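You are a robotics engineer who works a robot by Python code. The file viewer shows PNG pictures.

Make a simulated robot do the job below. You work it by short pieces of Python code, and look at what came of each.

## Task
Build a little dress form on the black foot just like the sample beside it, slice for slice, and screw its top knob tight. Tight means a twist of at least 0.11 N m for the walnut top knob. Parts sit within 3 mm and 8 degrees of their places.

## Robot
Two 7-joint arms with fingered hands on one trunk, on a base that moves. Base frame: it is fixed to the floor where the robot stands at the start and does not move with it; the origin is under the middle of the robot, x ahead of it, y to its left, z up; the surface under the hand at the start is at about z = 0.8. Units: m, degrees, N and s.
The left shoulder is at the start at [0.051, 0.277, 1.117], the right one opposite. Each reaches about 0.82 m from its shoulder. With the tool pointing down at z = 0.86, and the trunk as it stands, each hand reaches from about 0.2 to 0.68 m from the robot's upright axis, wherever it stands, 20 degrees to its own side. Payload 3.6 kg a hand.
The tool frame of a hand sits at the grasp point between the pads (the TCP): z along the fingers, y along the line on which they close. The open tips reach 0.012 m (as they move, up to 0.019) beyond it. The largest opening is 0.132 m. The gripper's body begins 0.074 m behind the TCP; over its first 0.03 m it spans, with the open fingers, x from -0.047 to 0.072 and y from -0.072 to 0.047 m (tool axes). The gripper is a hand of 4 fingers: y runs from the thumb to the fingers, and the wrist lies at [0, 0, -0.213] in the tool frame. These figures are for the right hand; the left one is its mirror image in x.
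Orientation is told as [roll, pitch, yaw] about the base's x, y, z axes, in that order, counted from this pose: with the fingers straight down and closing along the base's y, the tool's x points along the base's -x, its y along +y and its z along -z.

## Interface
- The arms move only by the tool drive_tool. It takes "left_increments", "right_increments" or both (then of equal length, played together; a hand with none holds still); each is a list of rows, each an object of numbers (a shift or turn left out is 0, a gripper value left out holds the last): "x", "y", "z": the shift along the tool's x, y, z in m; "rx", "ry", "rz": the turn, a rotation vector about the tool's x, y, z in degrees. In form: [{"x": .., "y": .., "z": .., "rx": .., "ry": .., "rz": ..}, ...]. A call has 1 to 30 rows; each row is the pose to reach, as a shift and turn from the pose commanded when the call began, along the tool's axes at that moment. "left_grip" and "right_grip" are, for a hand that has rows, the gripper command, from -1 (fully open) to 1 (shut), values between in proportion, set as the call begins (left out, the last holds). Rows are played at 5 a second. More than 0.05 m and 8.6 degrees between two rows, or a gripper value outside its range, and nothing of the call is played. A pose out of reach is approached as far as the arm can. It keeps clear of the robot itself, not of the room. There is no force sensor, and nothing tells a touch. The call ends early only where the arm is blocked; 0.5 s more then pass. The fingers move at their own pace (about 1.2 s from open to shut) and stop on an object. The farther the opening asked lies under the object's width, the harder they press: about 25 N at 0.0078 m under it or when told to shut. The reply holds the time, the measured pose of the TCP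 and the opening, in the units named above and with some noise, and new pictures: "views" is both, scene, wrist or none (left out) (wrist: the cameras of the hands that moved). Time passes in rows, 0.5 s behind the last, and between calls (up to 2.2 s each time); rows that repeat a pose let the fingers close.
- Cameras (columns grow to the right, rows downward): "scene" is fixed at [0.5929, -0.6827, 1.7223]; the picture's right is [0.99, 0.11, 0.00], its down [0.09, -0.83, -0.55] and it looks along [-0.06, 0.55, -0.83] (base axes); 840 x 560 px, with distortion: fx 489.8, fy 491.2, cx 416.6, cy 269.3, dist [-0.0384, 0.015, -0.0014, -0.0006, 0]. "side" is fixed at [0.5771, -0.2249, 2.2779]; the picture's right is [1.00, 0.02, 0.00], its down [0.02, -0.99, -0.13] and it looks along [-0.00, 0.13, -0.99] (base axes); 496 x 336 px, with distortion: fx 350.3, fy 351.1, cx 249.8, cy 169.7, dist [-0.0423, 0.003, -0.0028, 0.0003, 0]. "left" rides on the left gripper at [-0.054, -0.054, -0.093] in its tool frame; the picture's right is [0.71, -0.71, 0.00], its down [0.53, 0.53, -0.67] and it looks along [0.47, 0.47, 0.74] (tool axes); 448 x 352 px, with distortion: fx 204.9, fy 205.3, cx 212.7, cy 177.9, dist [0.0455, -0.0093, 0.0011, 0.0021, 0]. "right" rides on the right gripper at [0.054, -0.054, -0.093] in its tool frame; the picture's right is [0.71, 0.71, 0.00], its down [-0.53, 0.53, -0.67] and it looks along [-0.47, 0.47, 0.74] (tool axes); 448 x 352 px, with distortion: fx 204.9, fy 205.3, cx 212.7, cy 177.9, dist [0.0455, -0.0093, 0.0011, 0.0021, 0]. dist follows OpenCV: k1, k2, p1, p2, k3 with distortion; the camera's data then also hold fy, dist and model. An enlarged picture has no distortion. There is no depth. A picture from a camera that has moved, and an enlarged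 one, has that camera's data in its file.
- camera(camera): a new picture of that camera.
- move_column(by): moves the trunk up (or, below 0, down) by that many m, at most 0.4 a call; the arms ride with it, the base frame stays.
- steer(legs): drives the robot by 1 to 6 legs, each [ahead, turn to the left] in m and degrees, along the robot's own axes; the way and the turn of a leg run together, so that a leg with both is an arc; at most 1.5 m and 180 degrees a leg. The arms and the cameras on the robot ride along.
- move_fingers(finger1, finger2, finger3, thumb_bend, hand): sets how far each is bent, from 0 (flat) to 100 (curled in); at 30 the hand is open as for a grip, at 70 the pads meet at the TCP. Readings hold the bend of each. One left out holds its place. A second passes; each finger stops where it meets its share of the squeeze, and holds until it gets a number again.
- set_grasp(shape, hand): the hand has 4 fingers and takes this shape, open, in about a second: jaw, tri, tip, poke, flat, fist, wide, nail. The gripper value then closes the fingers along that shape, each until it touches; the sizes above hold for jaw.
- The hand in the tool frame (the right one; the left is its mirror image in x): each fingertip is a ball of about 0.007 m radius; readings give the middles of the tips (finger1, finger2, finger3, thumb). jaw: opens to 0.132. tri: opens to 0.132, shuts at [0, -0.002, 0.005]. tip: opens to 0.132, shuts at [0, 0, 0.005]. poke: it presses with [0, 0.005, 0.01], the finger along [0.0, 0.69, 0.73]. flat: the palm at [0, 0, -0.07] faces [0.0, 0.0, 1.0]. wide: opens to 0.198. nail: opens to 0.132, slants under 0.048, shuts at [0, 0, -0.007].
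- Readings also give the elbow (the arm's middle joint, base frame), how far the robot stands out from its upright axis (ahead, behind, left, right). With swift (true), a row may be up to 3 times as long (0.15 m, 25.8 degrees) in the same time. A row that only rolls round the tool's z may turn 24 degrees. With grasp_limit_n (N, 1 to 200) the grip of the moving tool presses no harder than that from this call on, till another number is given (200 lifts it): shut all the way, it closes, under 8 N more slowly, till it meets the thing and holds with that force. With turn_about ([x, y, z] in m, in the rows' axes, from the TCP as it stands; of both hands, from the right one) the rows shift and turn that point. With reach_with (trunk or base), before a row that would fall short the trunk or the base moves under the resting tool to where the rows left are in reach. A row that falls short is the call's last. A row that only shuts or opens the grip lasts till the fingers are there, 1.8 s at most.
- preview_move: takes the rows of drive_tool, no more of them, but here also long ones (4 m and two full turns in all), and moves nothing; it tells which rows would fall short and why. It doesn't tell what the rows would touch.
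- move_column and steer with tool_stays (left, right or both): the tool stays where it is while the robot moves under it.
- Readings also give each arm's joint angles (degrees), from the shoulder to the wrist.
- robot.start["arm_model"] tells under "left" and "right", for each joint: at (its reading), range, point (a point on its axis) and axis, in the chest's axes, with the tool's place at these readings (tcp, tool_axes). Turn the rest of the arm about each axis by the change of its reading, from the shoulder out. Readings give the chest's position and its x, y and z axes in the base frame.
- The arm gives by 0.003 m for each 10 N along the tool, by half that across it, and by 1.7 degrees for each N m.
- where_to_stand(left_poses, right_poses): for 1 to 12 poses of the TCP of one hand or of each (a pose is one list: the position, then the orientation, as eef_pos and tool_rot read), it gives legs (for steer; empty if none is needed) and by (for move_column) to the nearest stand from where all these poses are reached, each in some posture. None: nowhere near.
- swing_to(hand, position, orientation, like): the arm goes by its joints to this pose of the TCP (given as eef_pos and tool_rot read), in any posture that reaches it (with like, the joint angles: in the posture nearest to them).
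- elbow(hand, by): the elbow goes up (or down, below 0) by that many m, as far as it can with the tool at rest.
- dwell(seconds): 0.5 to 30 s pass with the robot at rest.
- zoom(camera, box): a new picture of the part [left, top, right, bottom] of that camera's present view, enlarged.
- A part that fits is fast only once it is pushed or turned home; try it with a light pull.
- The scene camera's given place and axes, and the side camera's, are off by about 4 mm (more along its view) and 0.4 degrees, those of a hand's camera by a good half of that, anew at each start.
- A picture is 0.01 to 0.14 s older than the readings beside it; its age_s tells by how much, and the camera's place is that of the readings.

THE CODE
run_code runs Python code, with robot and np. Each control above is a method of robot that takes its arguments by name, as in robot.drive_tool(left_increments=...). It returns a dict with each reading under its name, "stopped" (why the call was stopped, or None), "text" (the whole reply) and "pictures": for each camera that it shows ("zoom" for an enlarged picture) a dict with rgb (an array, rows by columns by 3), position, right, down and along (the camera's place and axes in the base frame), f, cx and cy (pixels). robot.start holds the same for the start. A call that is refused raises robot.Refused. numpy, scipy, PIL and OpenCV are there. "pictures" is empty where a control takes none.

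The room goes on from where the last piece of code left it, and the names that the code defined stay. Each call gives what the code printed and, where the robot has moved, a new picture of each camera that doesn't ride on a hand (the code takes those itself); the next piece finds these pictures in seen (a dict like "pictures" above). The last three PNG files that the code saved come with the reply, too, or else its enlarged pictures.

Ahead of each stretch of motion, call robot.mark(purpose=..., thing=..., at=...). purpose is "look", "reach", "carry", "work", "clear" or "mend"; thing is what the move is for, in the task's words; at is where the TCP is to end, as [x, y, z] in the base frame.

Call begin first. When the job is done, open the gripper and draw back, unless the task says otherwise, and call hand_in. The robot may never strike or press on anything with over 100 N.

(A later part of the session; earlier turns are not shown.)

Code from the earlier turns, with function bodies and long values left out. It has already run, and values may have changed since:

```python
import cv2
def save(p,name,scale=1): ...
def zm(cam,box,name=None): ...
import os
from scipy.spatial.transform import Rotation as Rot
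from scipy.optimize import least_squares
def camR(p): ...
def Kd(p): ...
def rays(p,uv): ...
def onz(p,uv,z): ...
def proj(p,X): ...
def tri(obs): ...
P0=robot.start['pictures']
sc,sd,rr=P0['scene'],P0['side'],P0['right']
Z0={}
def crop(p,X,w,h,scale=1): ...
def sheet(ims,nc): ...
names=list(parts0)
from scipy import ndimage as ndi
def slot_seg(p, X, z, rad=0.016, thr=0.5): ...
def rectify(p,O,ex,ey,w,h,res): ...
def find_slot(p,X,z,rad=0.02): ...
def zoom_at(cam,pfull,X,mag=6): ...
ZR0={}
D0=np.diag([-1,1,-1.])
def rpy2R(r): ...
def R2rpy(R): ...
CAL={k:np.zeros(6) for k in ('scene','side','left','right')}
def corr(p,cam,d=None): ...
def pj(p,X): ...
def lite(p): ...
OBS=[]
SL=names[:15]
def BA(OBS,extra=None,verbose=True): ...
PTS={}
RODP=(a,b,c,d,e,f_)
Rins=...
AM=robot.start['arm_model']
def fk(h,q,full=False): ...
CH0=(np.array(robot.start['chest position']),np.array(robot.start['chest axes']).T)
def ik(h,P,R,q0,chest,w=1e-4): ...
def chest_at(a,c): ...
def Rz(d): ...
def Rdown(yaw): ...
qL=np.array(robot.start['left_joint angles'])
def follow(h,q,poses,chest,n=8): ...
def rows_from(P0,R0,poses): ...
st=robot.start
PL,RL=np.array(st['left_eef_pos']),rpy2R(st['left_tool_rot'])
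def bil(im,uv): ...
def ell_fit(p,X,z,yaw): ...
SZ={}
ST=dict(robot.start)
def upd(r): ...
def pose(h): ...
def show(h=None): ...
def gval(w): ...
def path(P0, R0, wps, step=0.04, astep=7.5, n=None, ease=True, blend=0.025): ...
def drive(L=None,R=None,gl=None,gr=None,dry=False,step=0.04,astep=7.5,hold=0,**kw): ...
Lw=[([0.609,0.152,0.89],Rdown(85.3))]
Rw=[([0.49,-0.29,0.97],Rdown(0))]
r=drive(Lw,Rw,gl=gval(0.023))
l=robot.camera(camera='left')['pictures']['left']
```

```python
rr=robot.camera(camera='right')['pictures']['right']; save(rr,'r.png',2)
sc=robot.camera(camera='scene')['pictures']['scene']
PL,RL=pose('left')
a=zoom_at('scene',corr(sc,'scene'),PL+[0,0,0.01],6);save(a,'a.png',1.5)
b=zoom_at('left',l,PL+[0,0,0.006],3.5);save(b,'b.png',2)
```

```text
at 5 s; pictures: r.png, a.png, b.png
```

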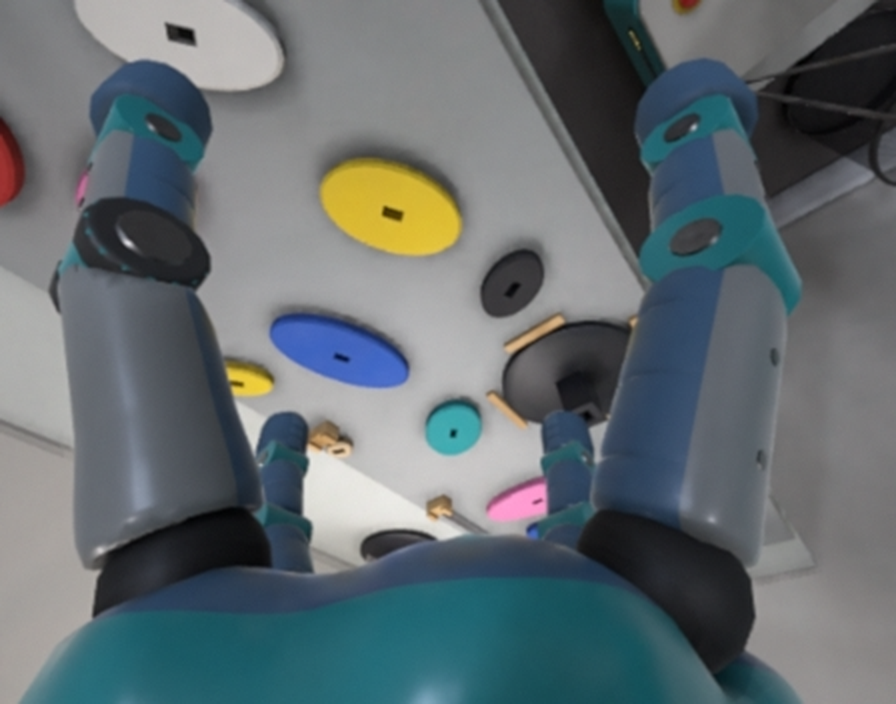

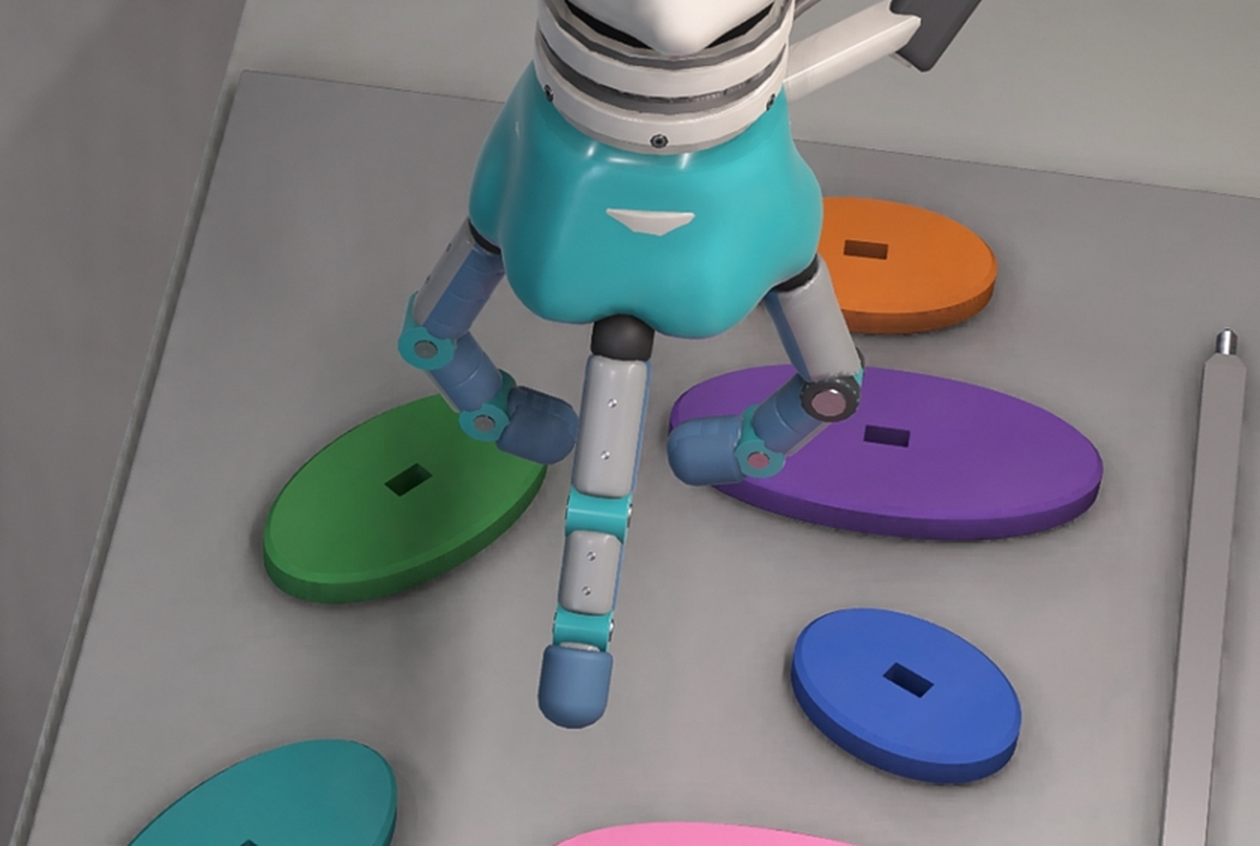

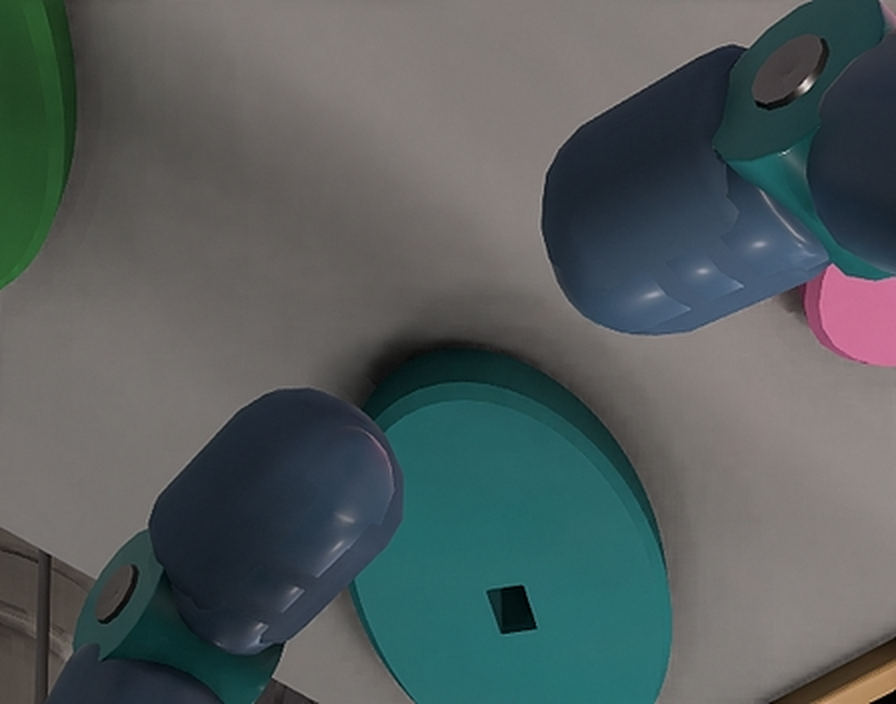

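```python
def camtool(p,h,S=None):
    S=S or ST;P,R=np.array(S[h+'_eef_pos']),rpy2R(S[h+'_tool_rot'])
    return R.T@(np.array(p['position'])-P),(camR(p)@R)
for h,p,p0 in (('left',l,P0['left']),('right',rr,P0['right'])):
    a=camtool(p,h);b=camtool(p0,h,robot.start);print(h,a[0],b[0],np.degrees(Rot.from_matrix(a[1]@b[1].T).as_rotvec()));print(a[1])
GONE=set()
VIEW=[0]
def observe(cam,ns=None,verbose=True):
    pf=robot.camera(camera=cam)['pictures'][cam];pc=corr(pf,cam);H,W=pf['rgb'].shape[:2];VIEW[0]+=1;got=[]
    for n in (ns or names[:-1]):
        if n in GONE: continue
        X=PTS[n];v=X-pc['position'];d=np.linalg.norm(v)
        if v@pc['along']<0.55*d or -v[2]/d<0.38: continue
        u,w=proj(pc,X)[0]
        if not(12<u<W-12 and 10<w<H-10): continue
        p=zoom_at(cam,pc,X,float(np.clip(d/0.045,2.5,6)));s=find_slot(corr(p,cam),X,X[2])
        if s is None or abs(s[2]-13.2)>0.35 or abs(s[3]-7.15)>0.3 or np.linalg.norm(s[0]-X)>0.012: continue
        q=lite(p);q['view']=VIEW[0]
        OBS.append((n,cam,q,proj(corr(p,cam),s[0])[0],max(0.5,p['f']*0.00007/d)));got.append(n)
        if verbose: print(cam,n,((s[0]-X)*1000)[:2].round(2),'yaw %.1f size %.2f %.2f'%s[1:])
    return pf
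observe('left');observe('right')
for o in OBS:
    if o[1]=='right' and 'view' not in o[2]: o[2]['view']=0
from scipy.sparse import lil_matrix
def BA(verbose=True,extra=None,sp=0.0003,sr=0.05):
    pn=sorted({o[0] for o in OBS}); cams=list(CAL); vs=sorted({o[2]['view'] for o in OBS if 'view' in o[2]})
    X0=[PTS[n] for n in pn];nv=len(vs);npt=len(pn)
    x0=np.r_[np.concatenate([CAL[c] for c in cams]),np.ravel(X0),PTS['pinkL'][2],np.zeros(6*nv)]
    ci=np.array([cams.index(o[1]) for o in OBS]);pi=np.array([pn.index(o[0]) for o in OBS]);vi=np.array([vs.index(o[2]['view']) if 'view' in o[2] else nv for o in OBS])
    Rr=np.array([camR(o[2]) for o in OBS]);Pp=np.array([o[2]['position'] for o in OBS]);F=np.array([[o[2]['f'],o[2].get('fy',o[2]['f'])] for o in OBS]);Cc=np.array([[o[2]['cx'],o[2]['cy']] for o in OBS]);UV=np.array([o[3] for o in OBS]);SG=np.array([o[4] for o in OBS])[:,None]
    pr=np.concatenate([(1 if c in('scene','side') else 0.55)*np.r_[.004,.004,.007,[np.radians(0.4)]*3] for c in cams])
    sl=[i for i,n in enumerate(pn) if n in SL];iz=24+3*npt
    def f(x):
        d=x[:24].reshape(4,6);X=x[24:iz].reshape(-1,3);V=np.vstack([x[iz+1:].reshape(-1,6),np.zeros(6)])
        dd=d[ci]+V[vi]
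        Y=np.einsum('nij,nj->ni',Rr,X[pi]-Pp)-dd[:,:3];Y=Rot.from_rotvec(dd[:,3:]).apply(Y)
        r=((Y[:,:2]/Y[:,2:]*F+Cc-UV)/SG).ravel()
        return np.r_[r,x[:24]/pr,(X[sl,2]-x[iz])/0.0001,(V[:-1]/np.r_[[sp]*3,[np.radians(sr)]*3]).ravel(),extra(dict(zip(cams,d)),dict(zip(pn,X)),x[iz]) if extra else []]
    s=least_squares(f,x0,x_scale=0.001,loss='soft_l1',f_scale=3);x=s.x
    for i,c in enumerate(cams): CAL[c]=x[6*i:6*i+6].copy()
    for n,X in zip(pn,x[24:iz].reshape(-1,3)): PTS[n]=X.copy()
    C=np.linalg.pinv(s.jac.T@s.jac)
    if verbose:
        print('rms',np.sqrt(np.mean(s.fun[:2*len(OBS)]**2)).round(2),'ztop %.4f +- %.4f'%(x[iz],np.sqrt(C[iz,iz])))
        for i,c in enumerate(cams): print(c,(CAL[c][:3]*1000).round(2),np.degrees(CAL[c][3:]).round(3),'sd',(np.sqrt(np.diag(C)[6*i:6*i+3])*1000).round(2))
        V=x[iz+1:].reshape(-1,6);print('view noise',(V[:,:3].std()*1000).round(2),np.degrees(V[:,3:].std()).round(3))
    return s
s=BA();print(PTS['blueS'],PTS['yellowL'])
```

```text
left [-0.0532 -0.055  -0.0934] [-0.0543 -0.0534 -0.0928] [ 0.1106 -0.0296 -0.2801]
[[ 0.708  -0.7062 -0.0025]
 [ 0.5242  0.5279 -0.6682]
 [ 0.4732  0.4718  0.744 ]]
right [ 0.0562 -0.0539 -0.0939] [ 0.0544 -0.0524 -0.0933] [ 0.054  -0.0054 -0.0039]
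[[ 0.7079  0.7063  0.0003]
 [-0.5252  0.5266 -0.6685]
 [-0.4723  0.4731  0.7437]]
left tealL [ 1.75 -0.65] yaw 53.1 size 13.14 6.98
left green [1.86 0.02] yaw 46.6 size 12.93 6.90
left blueS [ 2.59 -0.01] yaw -33.4 size 12.95 6.91
left tealS [ 2.56 -1.15] yaw 39.8 size 13.10 6.97
right pinkL [-1.19  0.56] yaw -5.8 size 12.89 7.10
right blueL [-1.47  0.12] yaw -72.7 size 12.93 6.99
right black [-1.57  0.12] yaw 19.5 size 12.90 6.90
right tealS [-1.43  0.23] yaw 39.3 size 13.03 6.99
right beech [-1.5   0.15] yaw -28.8 size 12.96 7.08
rms 0.14 ztop 0.8215 +- 0.0021
scene [-1.48  3.09 -0.03] [ 0.351 -0.143 -0.279] sd [2.58 2.13 3.46]
side [-0.12  0.7  -2.57] [0.42  0.103 0.313] sd [3.6  3.46 4.37]
left [-1.11  0.08  2.  ] [-0.014  0.066 -0.083] sd [1.76 1.96 2.03]
right [-0.68  1.57  1.23] [-0.136 -0.046 -0.123] sd [1.61 1.88 1.97]
view noise 0.13 0.019
[0.6905 0.146  0.8215] [ 0.5217 -0.2838  0.8215]
at 5 s; pictures: 113_zoom.png, 114_zoom.png, 115_zoom.png
```

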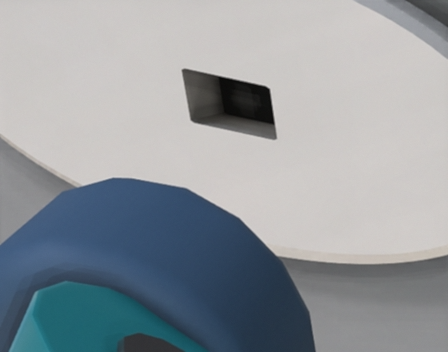

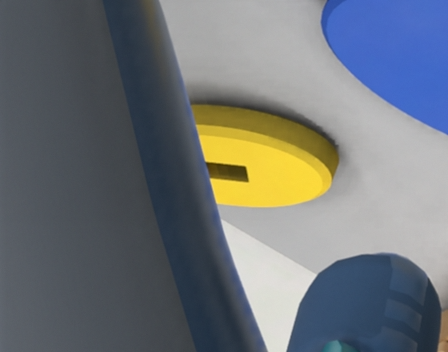

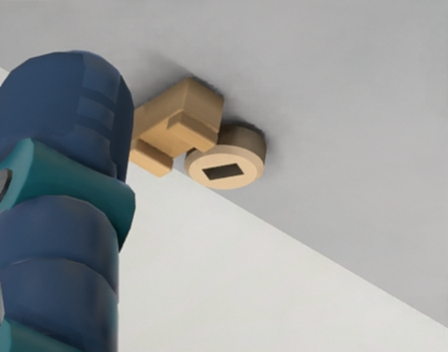

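```python
for i in range(3):
    r=robot.camera(camera='right');print([k for k in r if k!='pictures'][:8],r.get('right_eef_pos'),r['pictures']['right']['position'],r['pictures']['right']['along'],r.get('time_s'))
def fkw(h):
    p,R=fk(h,np.array(ST[h+'_joint angles']));cR=np.array(ST['chest axes']).T
    return cR@p+np.array(ST['chest position']),R2rpy(cR@R)
print(fkw('right'),ST['right_eef_pos'],fkw('left'),ST['left_eef_pos'])
def cam2tool(p,h):
    sx=1 if h=='right' else -1
    Rc=np.array([[0.7071,0.7071*sx,0],[-0.5263*sx,0.5263,-0.6678],[-0.4722*sx,0.4722,0.7443]])
    u,s,vt=np.linalg.svd(Rc);Rc=u@vt
    R=camR(p).T@Rc
    return np.array(p['position'])-R@np.array([0.054*sx,-0.054,-0.093]),R
for h,p in (('left',P0['left']),('right',P0['right']),('left',l),('right',rr)):
    P,R=cam2tool(p,h);print(h,P,R2rpy(R))
robot.mark(purpose='reach',thing='rod',at=[0.769,0.152,0.82])
upd(robot.set_grasp(shape='jaw',hand='left'))
r=upd(robot.steer(legs=[[0.16,0]]));show()
l=robot.camera(camera='left')['pictures']['left'];rr=robot.camera(camera='right')['pictures']['right']
for h,p in (('left',l),('right',rr)):
    P,R=cam2tool(p,h);print(h,P,R2rpy(R),fkw(h))
save(np.hstack([l['rgb'],rr['rgb']]),'l.png',2)
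```

```text
['stopped', 'text', 'taken'] None [ 0.4332 -0.3431  1.0654] [ 0.471   0.4731 -0.7445] None
['stopped', 'text', 'taken'] None [ 0.4332 -0.3431  1.0654] [ 0.471   0.4731 -0.7445] None
['stopped', 'text', 'taken'] None [ 0.4332 -0.3431  1.0654] [ 0.471   0.4731 -0.7445] None
(array([ 0.4874, -0.289 ,  0.9743]), array([0.0201, 0.0173, 0.0734])) [0.4892, -0.2892, 0.9714] (array([0.6074, 0.154 , 0.8945]), array([-0.2341, -0.2667, 85.2429])) [0.6077, 0.1524, 0.8922]
left [0.3865 0.1627 1.0665] [-0.0098 -0.001   0.0165]
right [ 0.5182 -0.258   1.067 ] [-0.015  -0.015   0.0647]
left [0.6087 0.1514 0.8927] [-0.1792 -0.2753 85.2274]
right [ 0.4871 -0.289   0.9724] [0.028  0.0516 0.0654]
left [0.7703, 0.1529, 0.8918] [0.0, -0.4, 85.2] w 0.1322 jaw bend [30.0, 30.0, 30.0, 30.0] q [90.5, 29.1, -77.0, 49.9, -86.7, 87.4, 33.8]
right [0.6511, -0.2898, 0.9717] [0.1, 0.2, 0.0] w 0.1319 jaw bend [30.0, 30.0, 30.0, 30.0] q [81.1, 64.9, -60.8, 96.6, 95.9, -98.3, -40.4]
t 7.3 stopped None base [0.1631, 0.0002, 0.3] chest [0.1744, 0.0, 1.0959]
left [0.7703 0.1516 0.8923] [ 0.0034 -0.2366 85.2559] (array([0.7699, 0.1532, 0.8942]), array([-0.1706, -0.2672, 85.2425]))
right [ 0.6501 -0.2899  0.971 ] [-0.0387  0.2013  0.0582] (array([ 0.6503, -0.29  ,  0.974 ]), array([-0.0383,  0.0052,  0.0588]))
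at 7 s; pictures: scene, side, l.png
```

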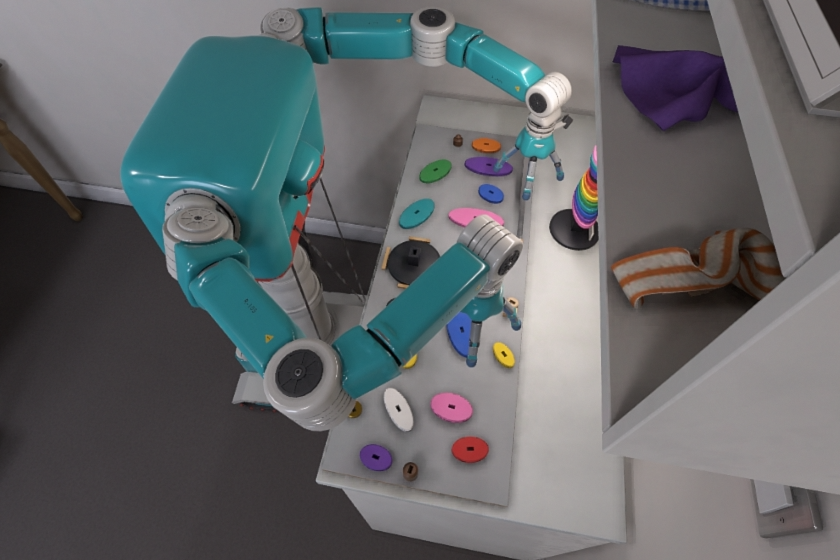

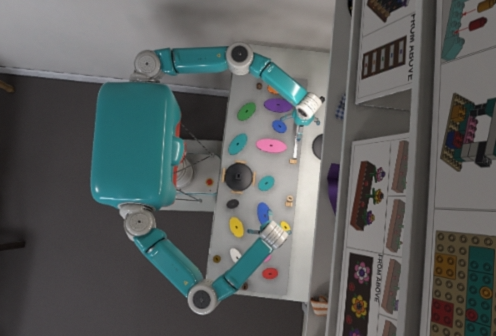

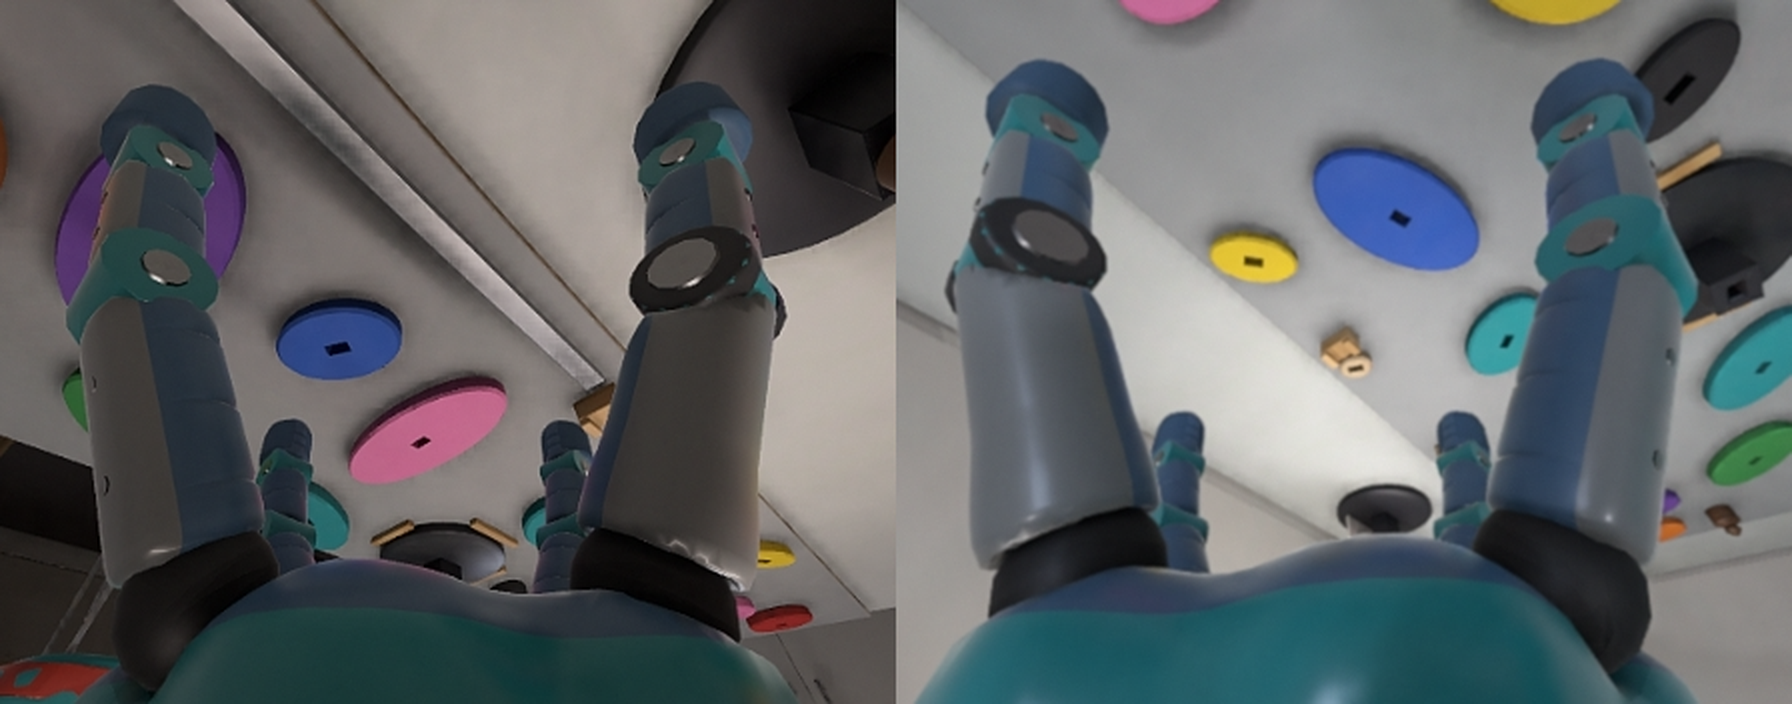

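```python
_zoom_keep=None
def observe(cam,ns=None,verbose=True):
    pf=robot.camera(camera=cam)['pictures'][cam];pc=corr(pf,cam);H,W=pf['rgb'].shape[:2];VIEW[0]+=1;got=[]
    for n in (ns or names[:-1]):
        if n in GONE: continue
        X=PTS[n];v=X-pc['position'];d=np.linalg.norm(v)
        if v@pc['along']<0.55*d or -v[2]/d<0.38: continue
        u,w=proj(pc,X)[0]
        if not(12<u<W-12 and 10<w<(H-10 if cam in('scene','side') else 275)): continue
        p=zoom_at(cam,pc,X,float(np.clip(d/0.045,2.5,6)));s=find_slot(corr(p,cam),X,X[2])
        if s is None or abs(s[2]-13.0)>0.4 or abs(s[3]-7.0)>0.3 or np.linalg.norm(s[0]-X)>0.012: continue
        q=lite(p);q['view']=VIEW[0]
        OBS.append((n,cam,q,proj(corr(p,cam),s[0])[0],max(0.4,p['f']*0.00006/d)));got.append(n)
        if verbose: print(cam,n,((s[0]-X)*1000)[:2].round(2),'yaw %.1f size %.2f %.2f'%s[1:])
    return pf
l=observe('left');rr=observe('right')
s=BA(sp=0.0005,sr=0.08)
def viewcorr(p,cam,view):
    # refine this view's pose on its landmarks
    ob=[o for o in OBS if o[2].get('view')==view and o[1]==cam]
    def f(d): return np.r_[np.concatenate([(pj(corr(o[2],cam,CAL[cam]+d),PTS[o[0]])[0]-o[3])/o[4] for o in ob]) if ob else [],d/np.r_[[0.0005]*3,[np.radians(0.08)]*3]]
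    d=least_squares(f,np.zeros(6),x_scale=0.001).x
    return CAL[cam]+d
dl=viewcorr(l,'left',VIEW[0]-1)
a=corr(zoom_at('left',corr(l,'left'),[0.769,0.152,0.816],3),'left',dl)
b=corr(zoom_at('left',corr(l,'left'),PTS['blueS'],5),'left',dl)
ur=np.array([np.cos(np.radians(85.3)),np.sin(np.radians(85.3)),0]);wr=np.array([ur[1],-ur[0],0])
im=rectify(a,[0.7693,0.152,0.816],wr,-ur,400,700,0.0001)
def draw_ell(p,C,a_,b_,yaw,im,col=(255,0,0),sc_=1):
    t=np.linspace(0,2*np.pi,90);X=np.array(C)+(Rz(yaw)@np.array([a_*np.cos(t),b_*np.sin(t),0*t])).T
    for u,v in pj(p,X): cv2.circle(im,(int((u+.5)*sc_),int((v+.5)*sc_)),1,col,-1)
im2=cv2.resize(b['rgb'],None,fx=3,fy=3,interpolation=cv2.INTER_CUBIC)
X=PTS['blueS']
for dz,col in ((0.002,(255,0,0)),(0.010,(0,255,0)),(0.012,(255,255,0))): draw_ell(b,X-[0,0,dz],0.0335,0.024,-33.6,im2,col,3)
save(im,'a.png');save(im2,'b.png');save(a,'c.png',2)
g=im.astype(float).mean(2)[250:450].mean(0);print(g[100:300:3].round(0))
```

```text
left pinkL [-0.76 -0.51] yaw -5.6 size 13.05 7.01
left blueS [-0.63 -0.25] yaw -33.5 size 12.98 7.02
right blueL [-0.07 -1.09] yaw -72.8 size 12.92 6.90
right tealL [ 0.1  -1.04] yaw 52.9 size 12.86 6.84
right green [ 0.23 -2.07] yaw 45.7 size 12.84 6.84
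right black [-0.07 -1.09] yaw 19.4 size 12.88 6.93
right tealS [ 0.07 -1.39] yaw 39.4 size 12.91 6.92
right yellowS [-0.28 -1.22] yaw -54.2 size 12.89 6.87
right beech [-0.29 -1.43] yaw -29.1 size 12.91 6.93
rms 0.16 ztop 0.8219 +- 0.0019
scene [-1.9   3.1  -0.18] [ 0.341 -0.183 -0.322] sd [2.51 2.06 2.98]
side [-0.05  1.03 -2.88] [0.407 0.091 0.257] sd [3.59 3.41 3.68]
left [-0.64 -0.11  1.44] [-0.021  0.068 -0.11 ] sd [1.66 1.9  1.97]
right [-0.18  1.49  1.18] [-0.025  0.034 -0.106] sd [1.56 1.83 1.92]
view noise 0.23 0.026
[ 61.  60.  60.  60.  57.  54.  53.  52.  52.  51.  50.  49.  48.  48.  47.  47.  48.  43.  50. 109. 126. 106. 101.  96.  96. 100. 104. 108. 112. 116. 119.
 123. 126. 130. 132. 135. 138. 140. 143. 146. 148. 151. 153. 154. 154. 155. 156. 156. 157. 157. 158. 159. 159. 160. 162. 152. 207.  80.  68.  74.  66.  61.
  50.  63.  82.  77.  80.]
at 7 s; pictures: a.png, b.png, c.png
```

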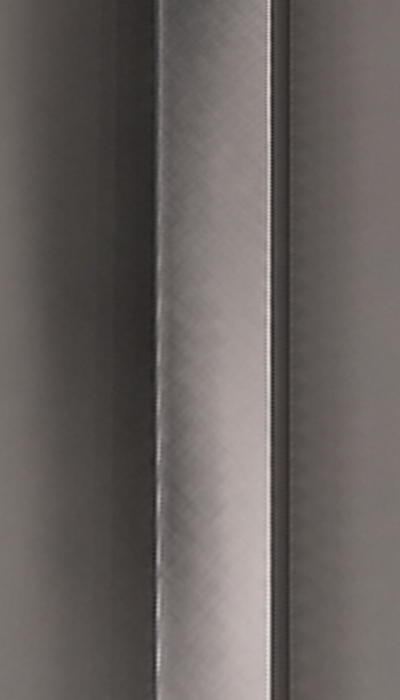

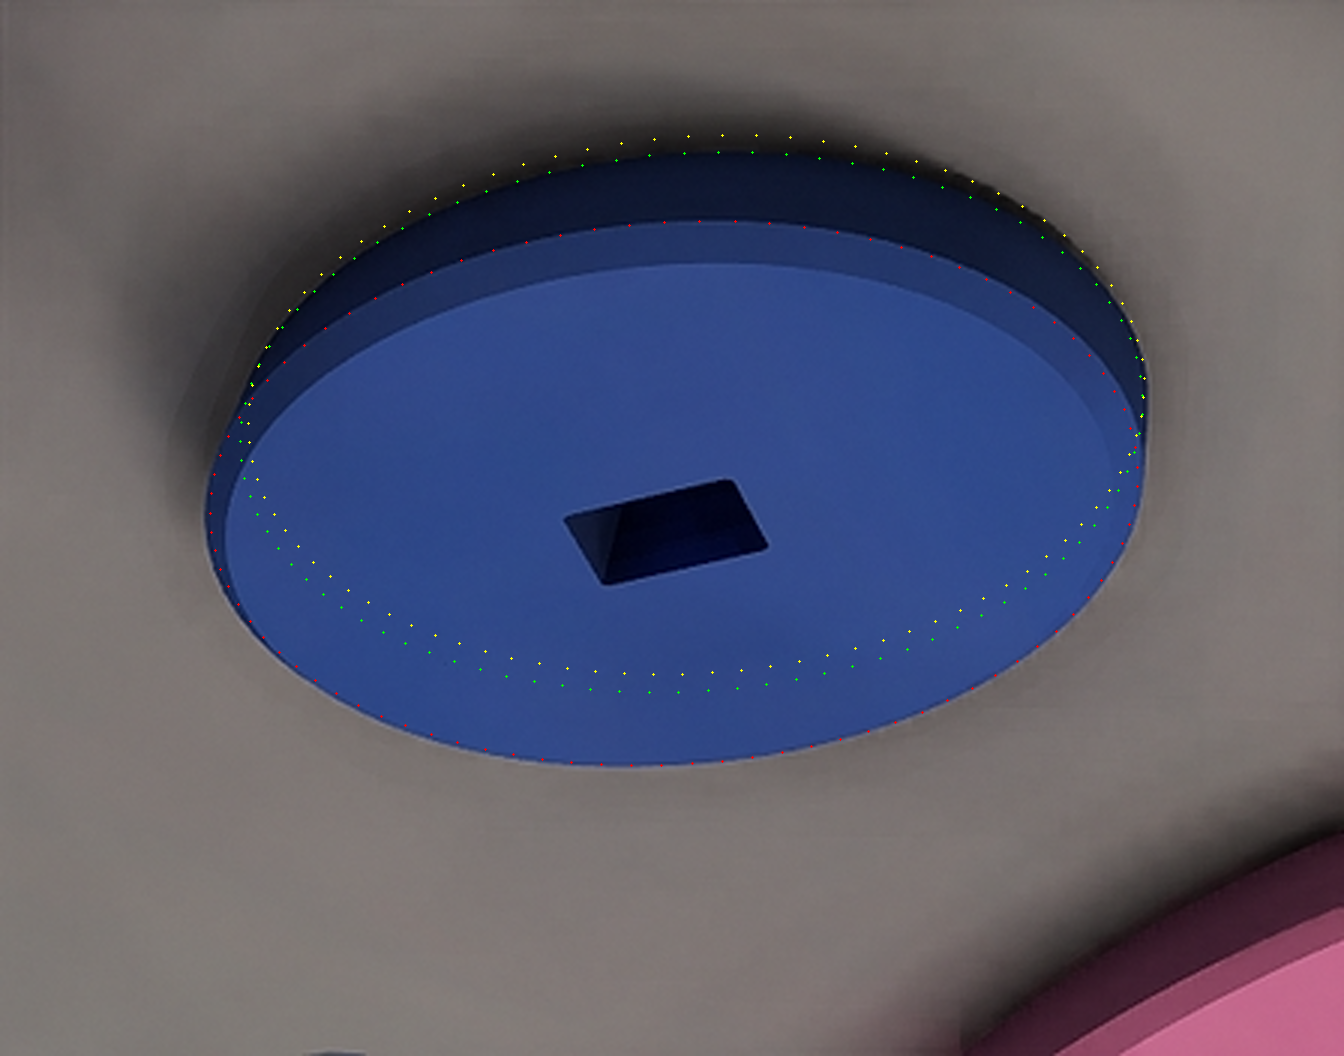

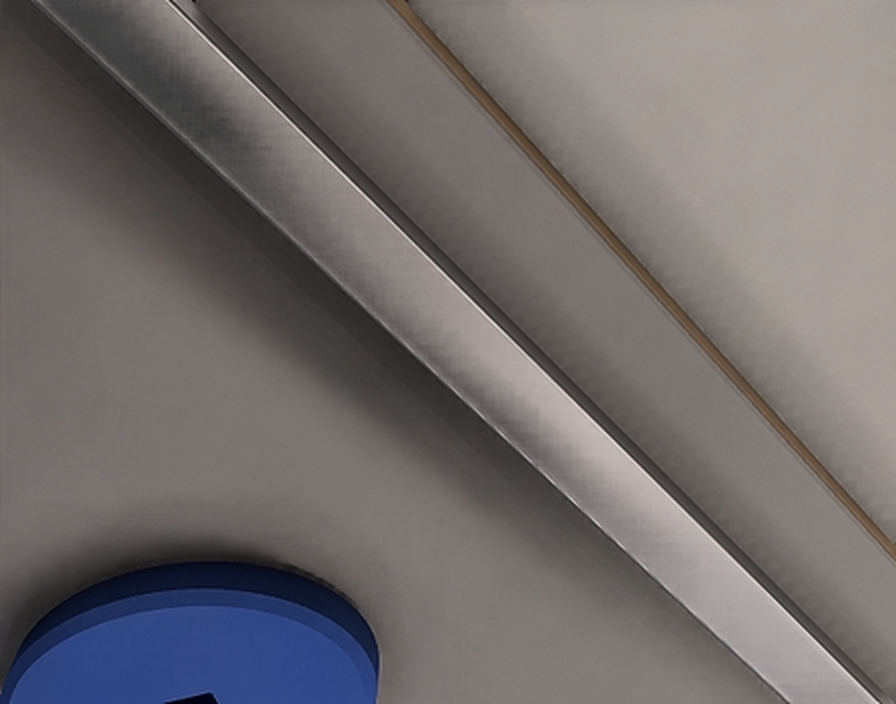

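```python
B=corr(RODP[1],'scene');D_=corr(RODP[3],'side')
def circfit(P):
    A=np.c_[2*P[:,:2],np.ones(len(P))];s=np.linalg.lstsq(A,(P[:,:2]**2).sum(1),rcond=None)[0];return s[:2],np.sqrt(s[2]+s[0]**2+s[1]**2)
print(circfit(onz(D_,[(882-496,78),(838-496,102),(817-496,158),(835-496,208),(868-496,234)],0.815)))
print(circfit(onz(B,[(1570-840,116),(1490-840,135),(1437-840,215),(1480-840,305),(1600-840,352)],0.818)))
print('pink edge',onz(B,[(1572-840,100),(1580-840,160),(1610-840,210),(1655-840,228)],0.905))
print('socket',onz(corr(l,'left',dl),np.array([(792,105),(812,172),(878,198)])/2,0.818))
p=zoom_at('side',corr(sd,'side'),[0.8,0.15,0.9],5);save(p,'a.png',2)
```

```text
(array([0.892 , 0.0634]), np.float64(0.060339176565198355))
(array([0.889 , 0.0564]), np.float64(0.058705237023863405))
pink edge [[ 0.8592  0.0463  0.905 ]
 [ 0.86    0.0179  0.905 ]
 [ 0.8689 -0.0042  0.905 ]
 [ 0.8841 -0.0109  0.905 ]]
socket [[0.8828 0.084  0.818 ]
 [0.879  0.0543 0.818 ]
 [0.8911 0.0242 0.818 ]]
at 7 s; pictures: a.png
```

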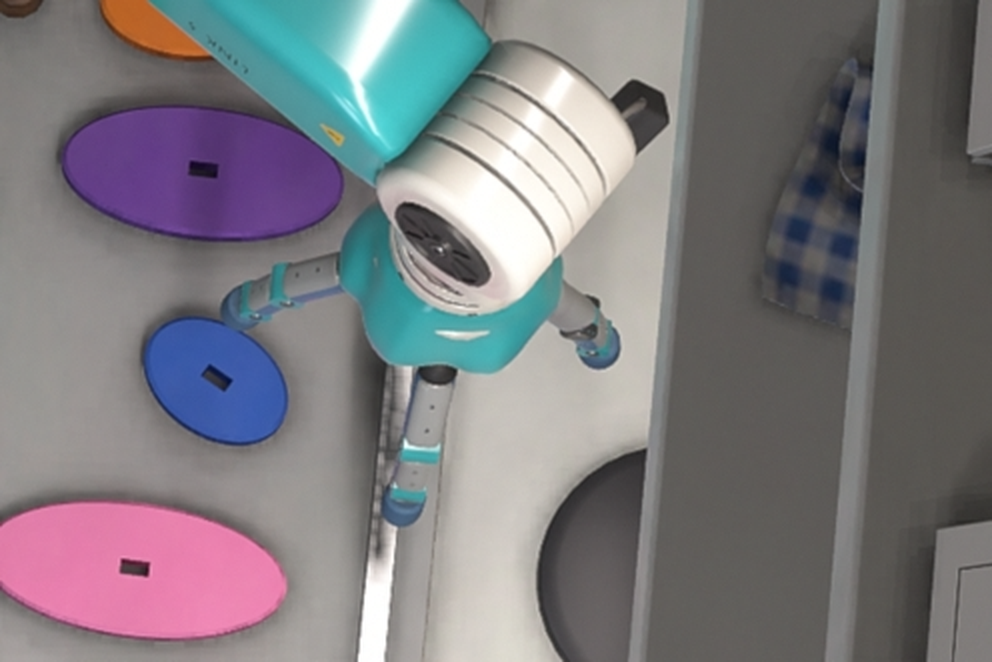

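```python
def refresh(h):
    p=robot.camera(camera=h)['pictures'][h];P,R=cam2tool(p,h);P0_,R0=np.array(ST[h+'_eef_pos']),rpy2R(ST[h+'_tool_rot'])
    return (P+P0_)/2,Rot.from_rotvec(0.5*Rot.from_matrix(R@R0.T).as_rotvec()).as_matrix()@R0
_pc={}
def pose(h):
    k=(h,ST['time_s'])
    if k not in _pc: _pc[k]=refresh(h)
    return _pc[k]
G=np.array([0.7707,0.152,0])+0.005*ur
robot.mark(purpose='reach',thing='rod',at=[G[0],G[1],0.827])
drive([(G+[0,0,0.838],Rdown(40.3))],dry=True)
r=drive([(G+[0,0,0.838],Rdown(40.3))],gl=gval(0.036),hold=1);show('left');print(ST['left_fingertips'],pose('left'))
l=robot.camera(camera='left')['pictures']['left'];save(l,'l.png',2)
p=zoom_at('scene',corr(sc,'scene'),G+[0,0,0.83],6);save(p,'a.png',1.5)
```

```text
7 rows: ['every row is in reach']
left [0.7704, 0.1576, 0.8387] [-0.2, 0.0, 40.4] w 0.0391 jaw bend [62.0, 62.0, 62.0, 57.0] q [85.8, 27.1, -78.0, 47.6, -88.7, 82.6, -12.6]
t 9.4 stopped None base [0.163, 0.0002, 0.3] chest [0.1731, -0.0002, 1.0965]
[[-0.0196, 0.0004, 0.0042], [0.0, 0.0207, 0.0043], [0.0206, -0.0008, 0.0041], [0.0008, -0.0271, 0.0044]] (array([0.7706, 0.1573, 0.8381]), array([[-0.7615, -0.6482,  0.0015],
       [-0.6482,  0.7615, -0.0013],
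       [-0.0003, -0.0019, -1.    ]]))
at 9 s; pictures: scene, side, l.png, a.png
```

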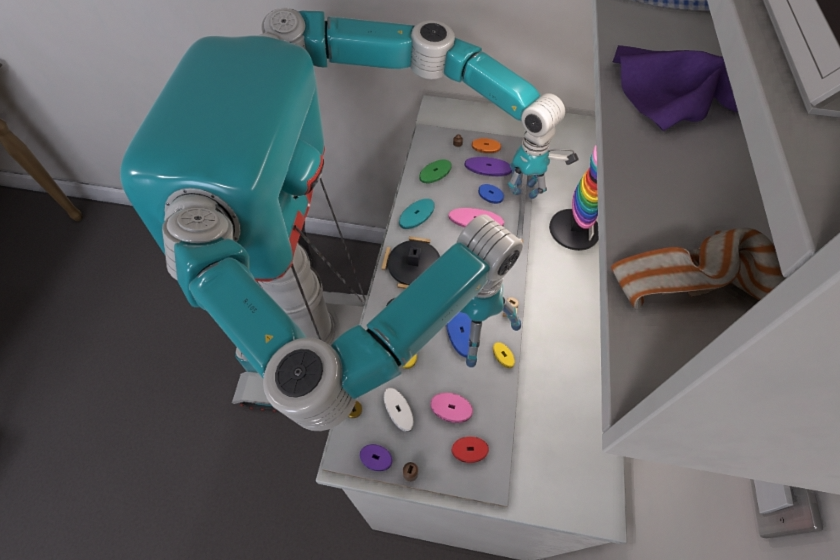

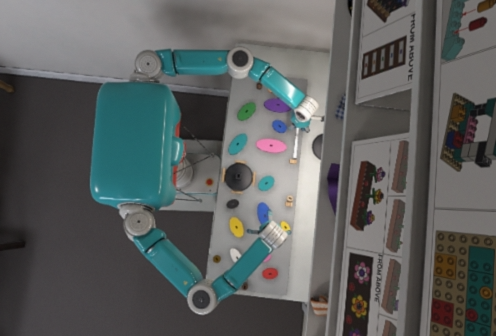

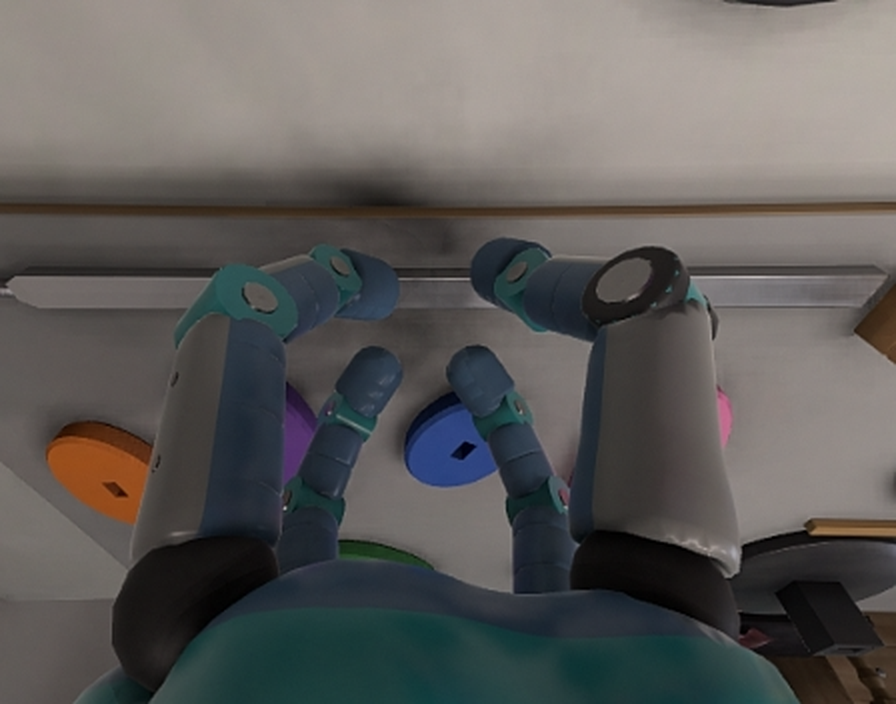

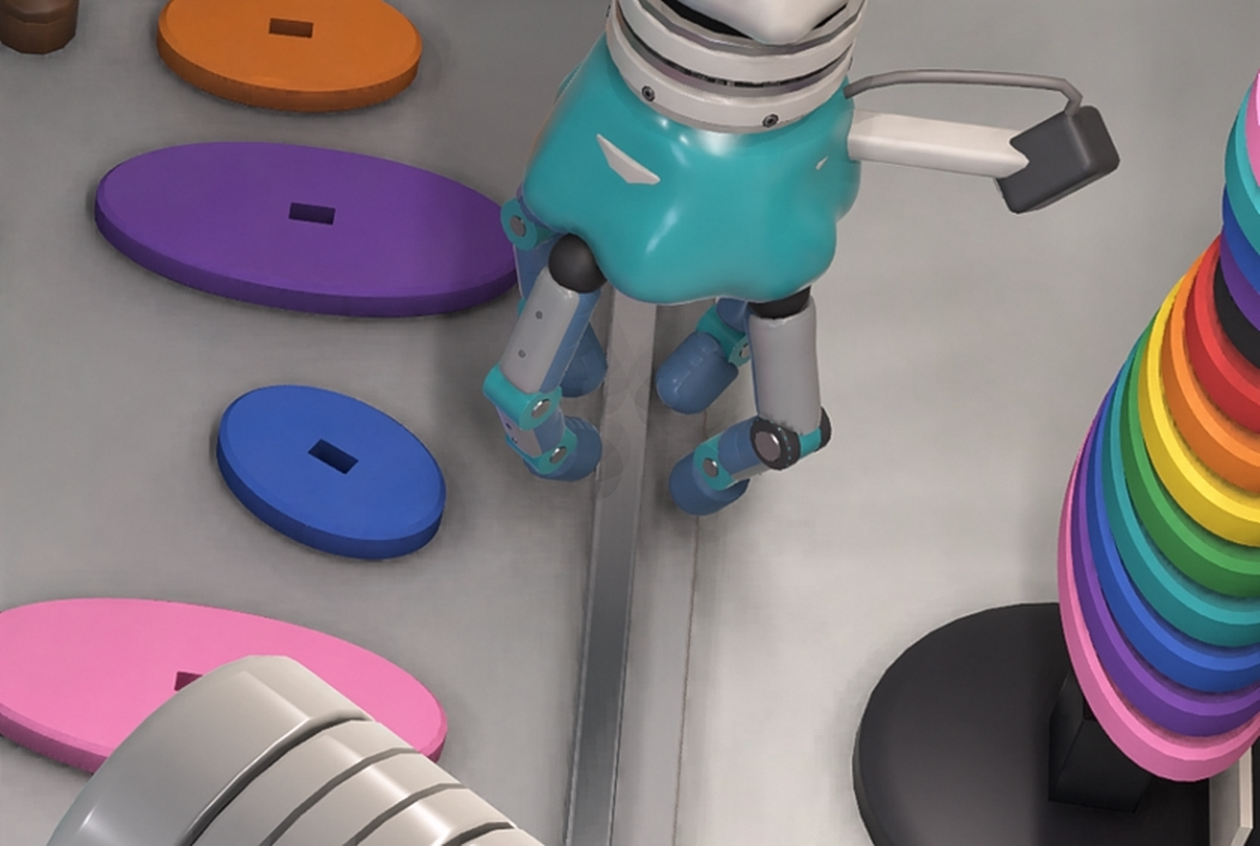

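```python
def toolcam(p,h,d=None):
    # camera data expressed in the tool frame (noise free)
    sx=1 if h=='right' else -1
    Rc=np.array([[0.7071,0.7071*sx,0],[-0.5263*sx,0.5263,-0.6678],[-0.4722*sx,0.4722,0.7443]]);u,s,vt=np.linalg.svd(Rc);Rc=u@vt
    q=dict(p);q['position']=np.array([0.054*sx,-0.054,-0.093]);q['right'],q['down'],q['along']=Rc
    return corr(q,h,d)
l=observe('left');vl=VIEW[0]
s=BA(sp=0.0005,sr=0.08)
zt=zm('left',[150,105,280,207]);q=toolcam(zt,'left')
im=cv2.resize(zt['rgb'],None,fx=3,fy=3,interpolation=cv2.INTER_CUBIC)
for ft in ST['left_fingertips']:
    u,v=pj(q,ft)[0];d=np.linalg.norm(np.array(ft)-q['position'])
    cv2.circle(im,(int(3*u+1),int(3*v+1)),int(3*q['f']*0.007/d),(255,0,0),1)
qw=corr(zt,'left',viewcorr(l,'left',vl))
for off,z in ((-0.006,0.816),(0.006,0.816),(0.006,0.81)):
    for t in np.linspace(-0.04,0.04,41):
        u,v=pj(qw,G+ur*t+wr*off+[0,0,z])[0];cv2.circle(im,(int(3*u+1),int(3*v+1)),1,(0,255,0),-1)
save(im,'a.png');save(zt,'b.png');save(zt,'c.png');os.remove('b.png');os.remove('c.png')
```

```text
left orange [1.05 0.8 ] yaw -3.5 size 12.92 6.82
left blueS [1.73 1.6 ] yaw -33.5 size 12.93 6.89
rms 0.16 ztop 0.8217 +- 0.0020
scene [-0.66  3.24 -0.68] [ 0.341 -0.201 -0.333] sd [2.35 1.91 2.91]
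side [ 0.39  0.86 -3.57] [0.41  0.046 0.244] sd [3.59 3.37 3.63]
left [ 0.36 -1.04  0.27] [-0.047  0.06  -0.176] sd [1.13 1.45 1.58]
right [-1.19  2.17  1.9 ] [-0.017  0.049 -0.119] sd [1.17 1.55 1.74]
view noise 0.24 0.027
at 9 s; pictures: a.png
```

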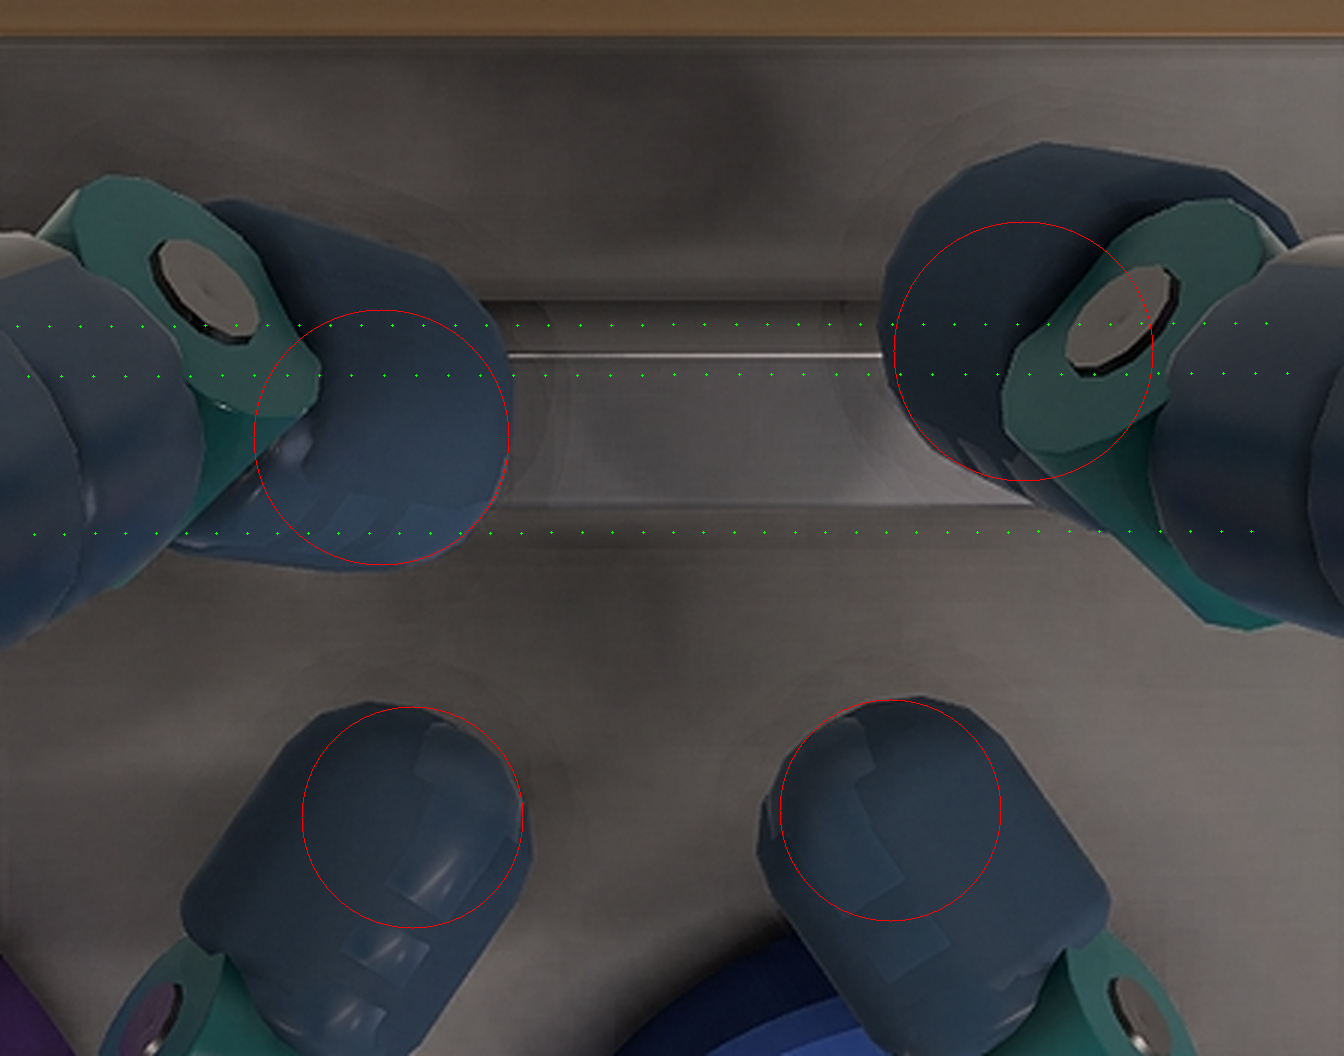

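```python
PL,RL=pose('left')
for zz in (0.019,0.022,0.025):
    X=onz(q,np.array([(690,354),(690,505)])/3,zz);Y=onz(q,np.array([(690,300)])/3,zz+0.006)
    print(zz,(X@RL.T)@wr*1000,(Y@RL.T)@wr*1000)
X=onz(q,np.array([(690,352),(690,506)])/3,0.0224).mean(0);off=(RL@X)@wr
G2=PL+wr*off;print(G2,off)
robot.mark(purpose='reach',thing='rod',at=[G2[0],G2[1],0.822])
r=drive([([G2[0],G2[1],0.8235],Rdown(40.3),0.006)],gl=gval(0.046),hold=1);show('left');print(ST['left_fingertips'],pose('left')[0])
zt=zm('left',[150,105,280,207]);save(zt,'a.png',2)
p=zoom_at('scene',corr(sc,'scene'),G+[0,0,0.83],6);save(p,'b.png',1.5)
```

```text
0.019 [ 9.6333 -1.3802] [9.8556]
0.022 [ 7.8192 -3.4917] [8.1401]
0.025 [ 6.0051 -5.6032] [6.4247]
[0.7725 0.1572 0.8381] 0.0019333034590198759
left [0.7726, 0.1582, 0.823] [-0.2, 0.0, 40.5] w 0.0458 jaw bend [56.0, 56.0, 56.0, 56.0] q [84.7, 25.9, -78.4, 45.7, -89.1, 81.3, -13.5]
t 10.5 stopped None base [0.163, 0.0002, 0.3] chest [0.1731, -0.0001, 1.0965]
[[-0.0301, -0.0002, 0.0057], [0.0005, 0.0294, 0.0046], [0.0305, 0.0002, 0.0045], [-0.0005, -0.0297, 0.0054]] [0.7725 0.158  0.8238]
at 11 s; pictures: scene, side, a.png, b.png
```

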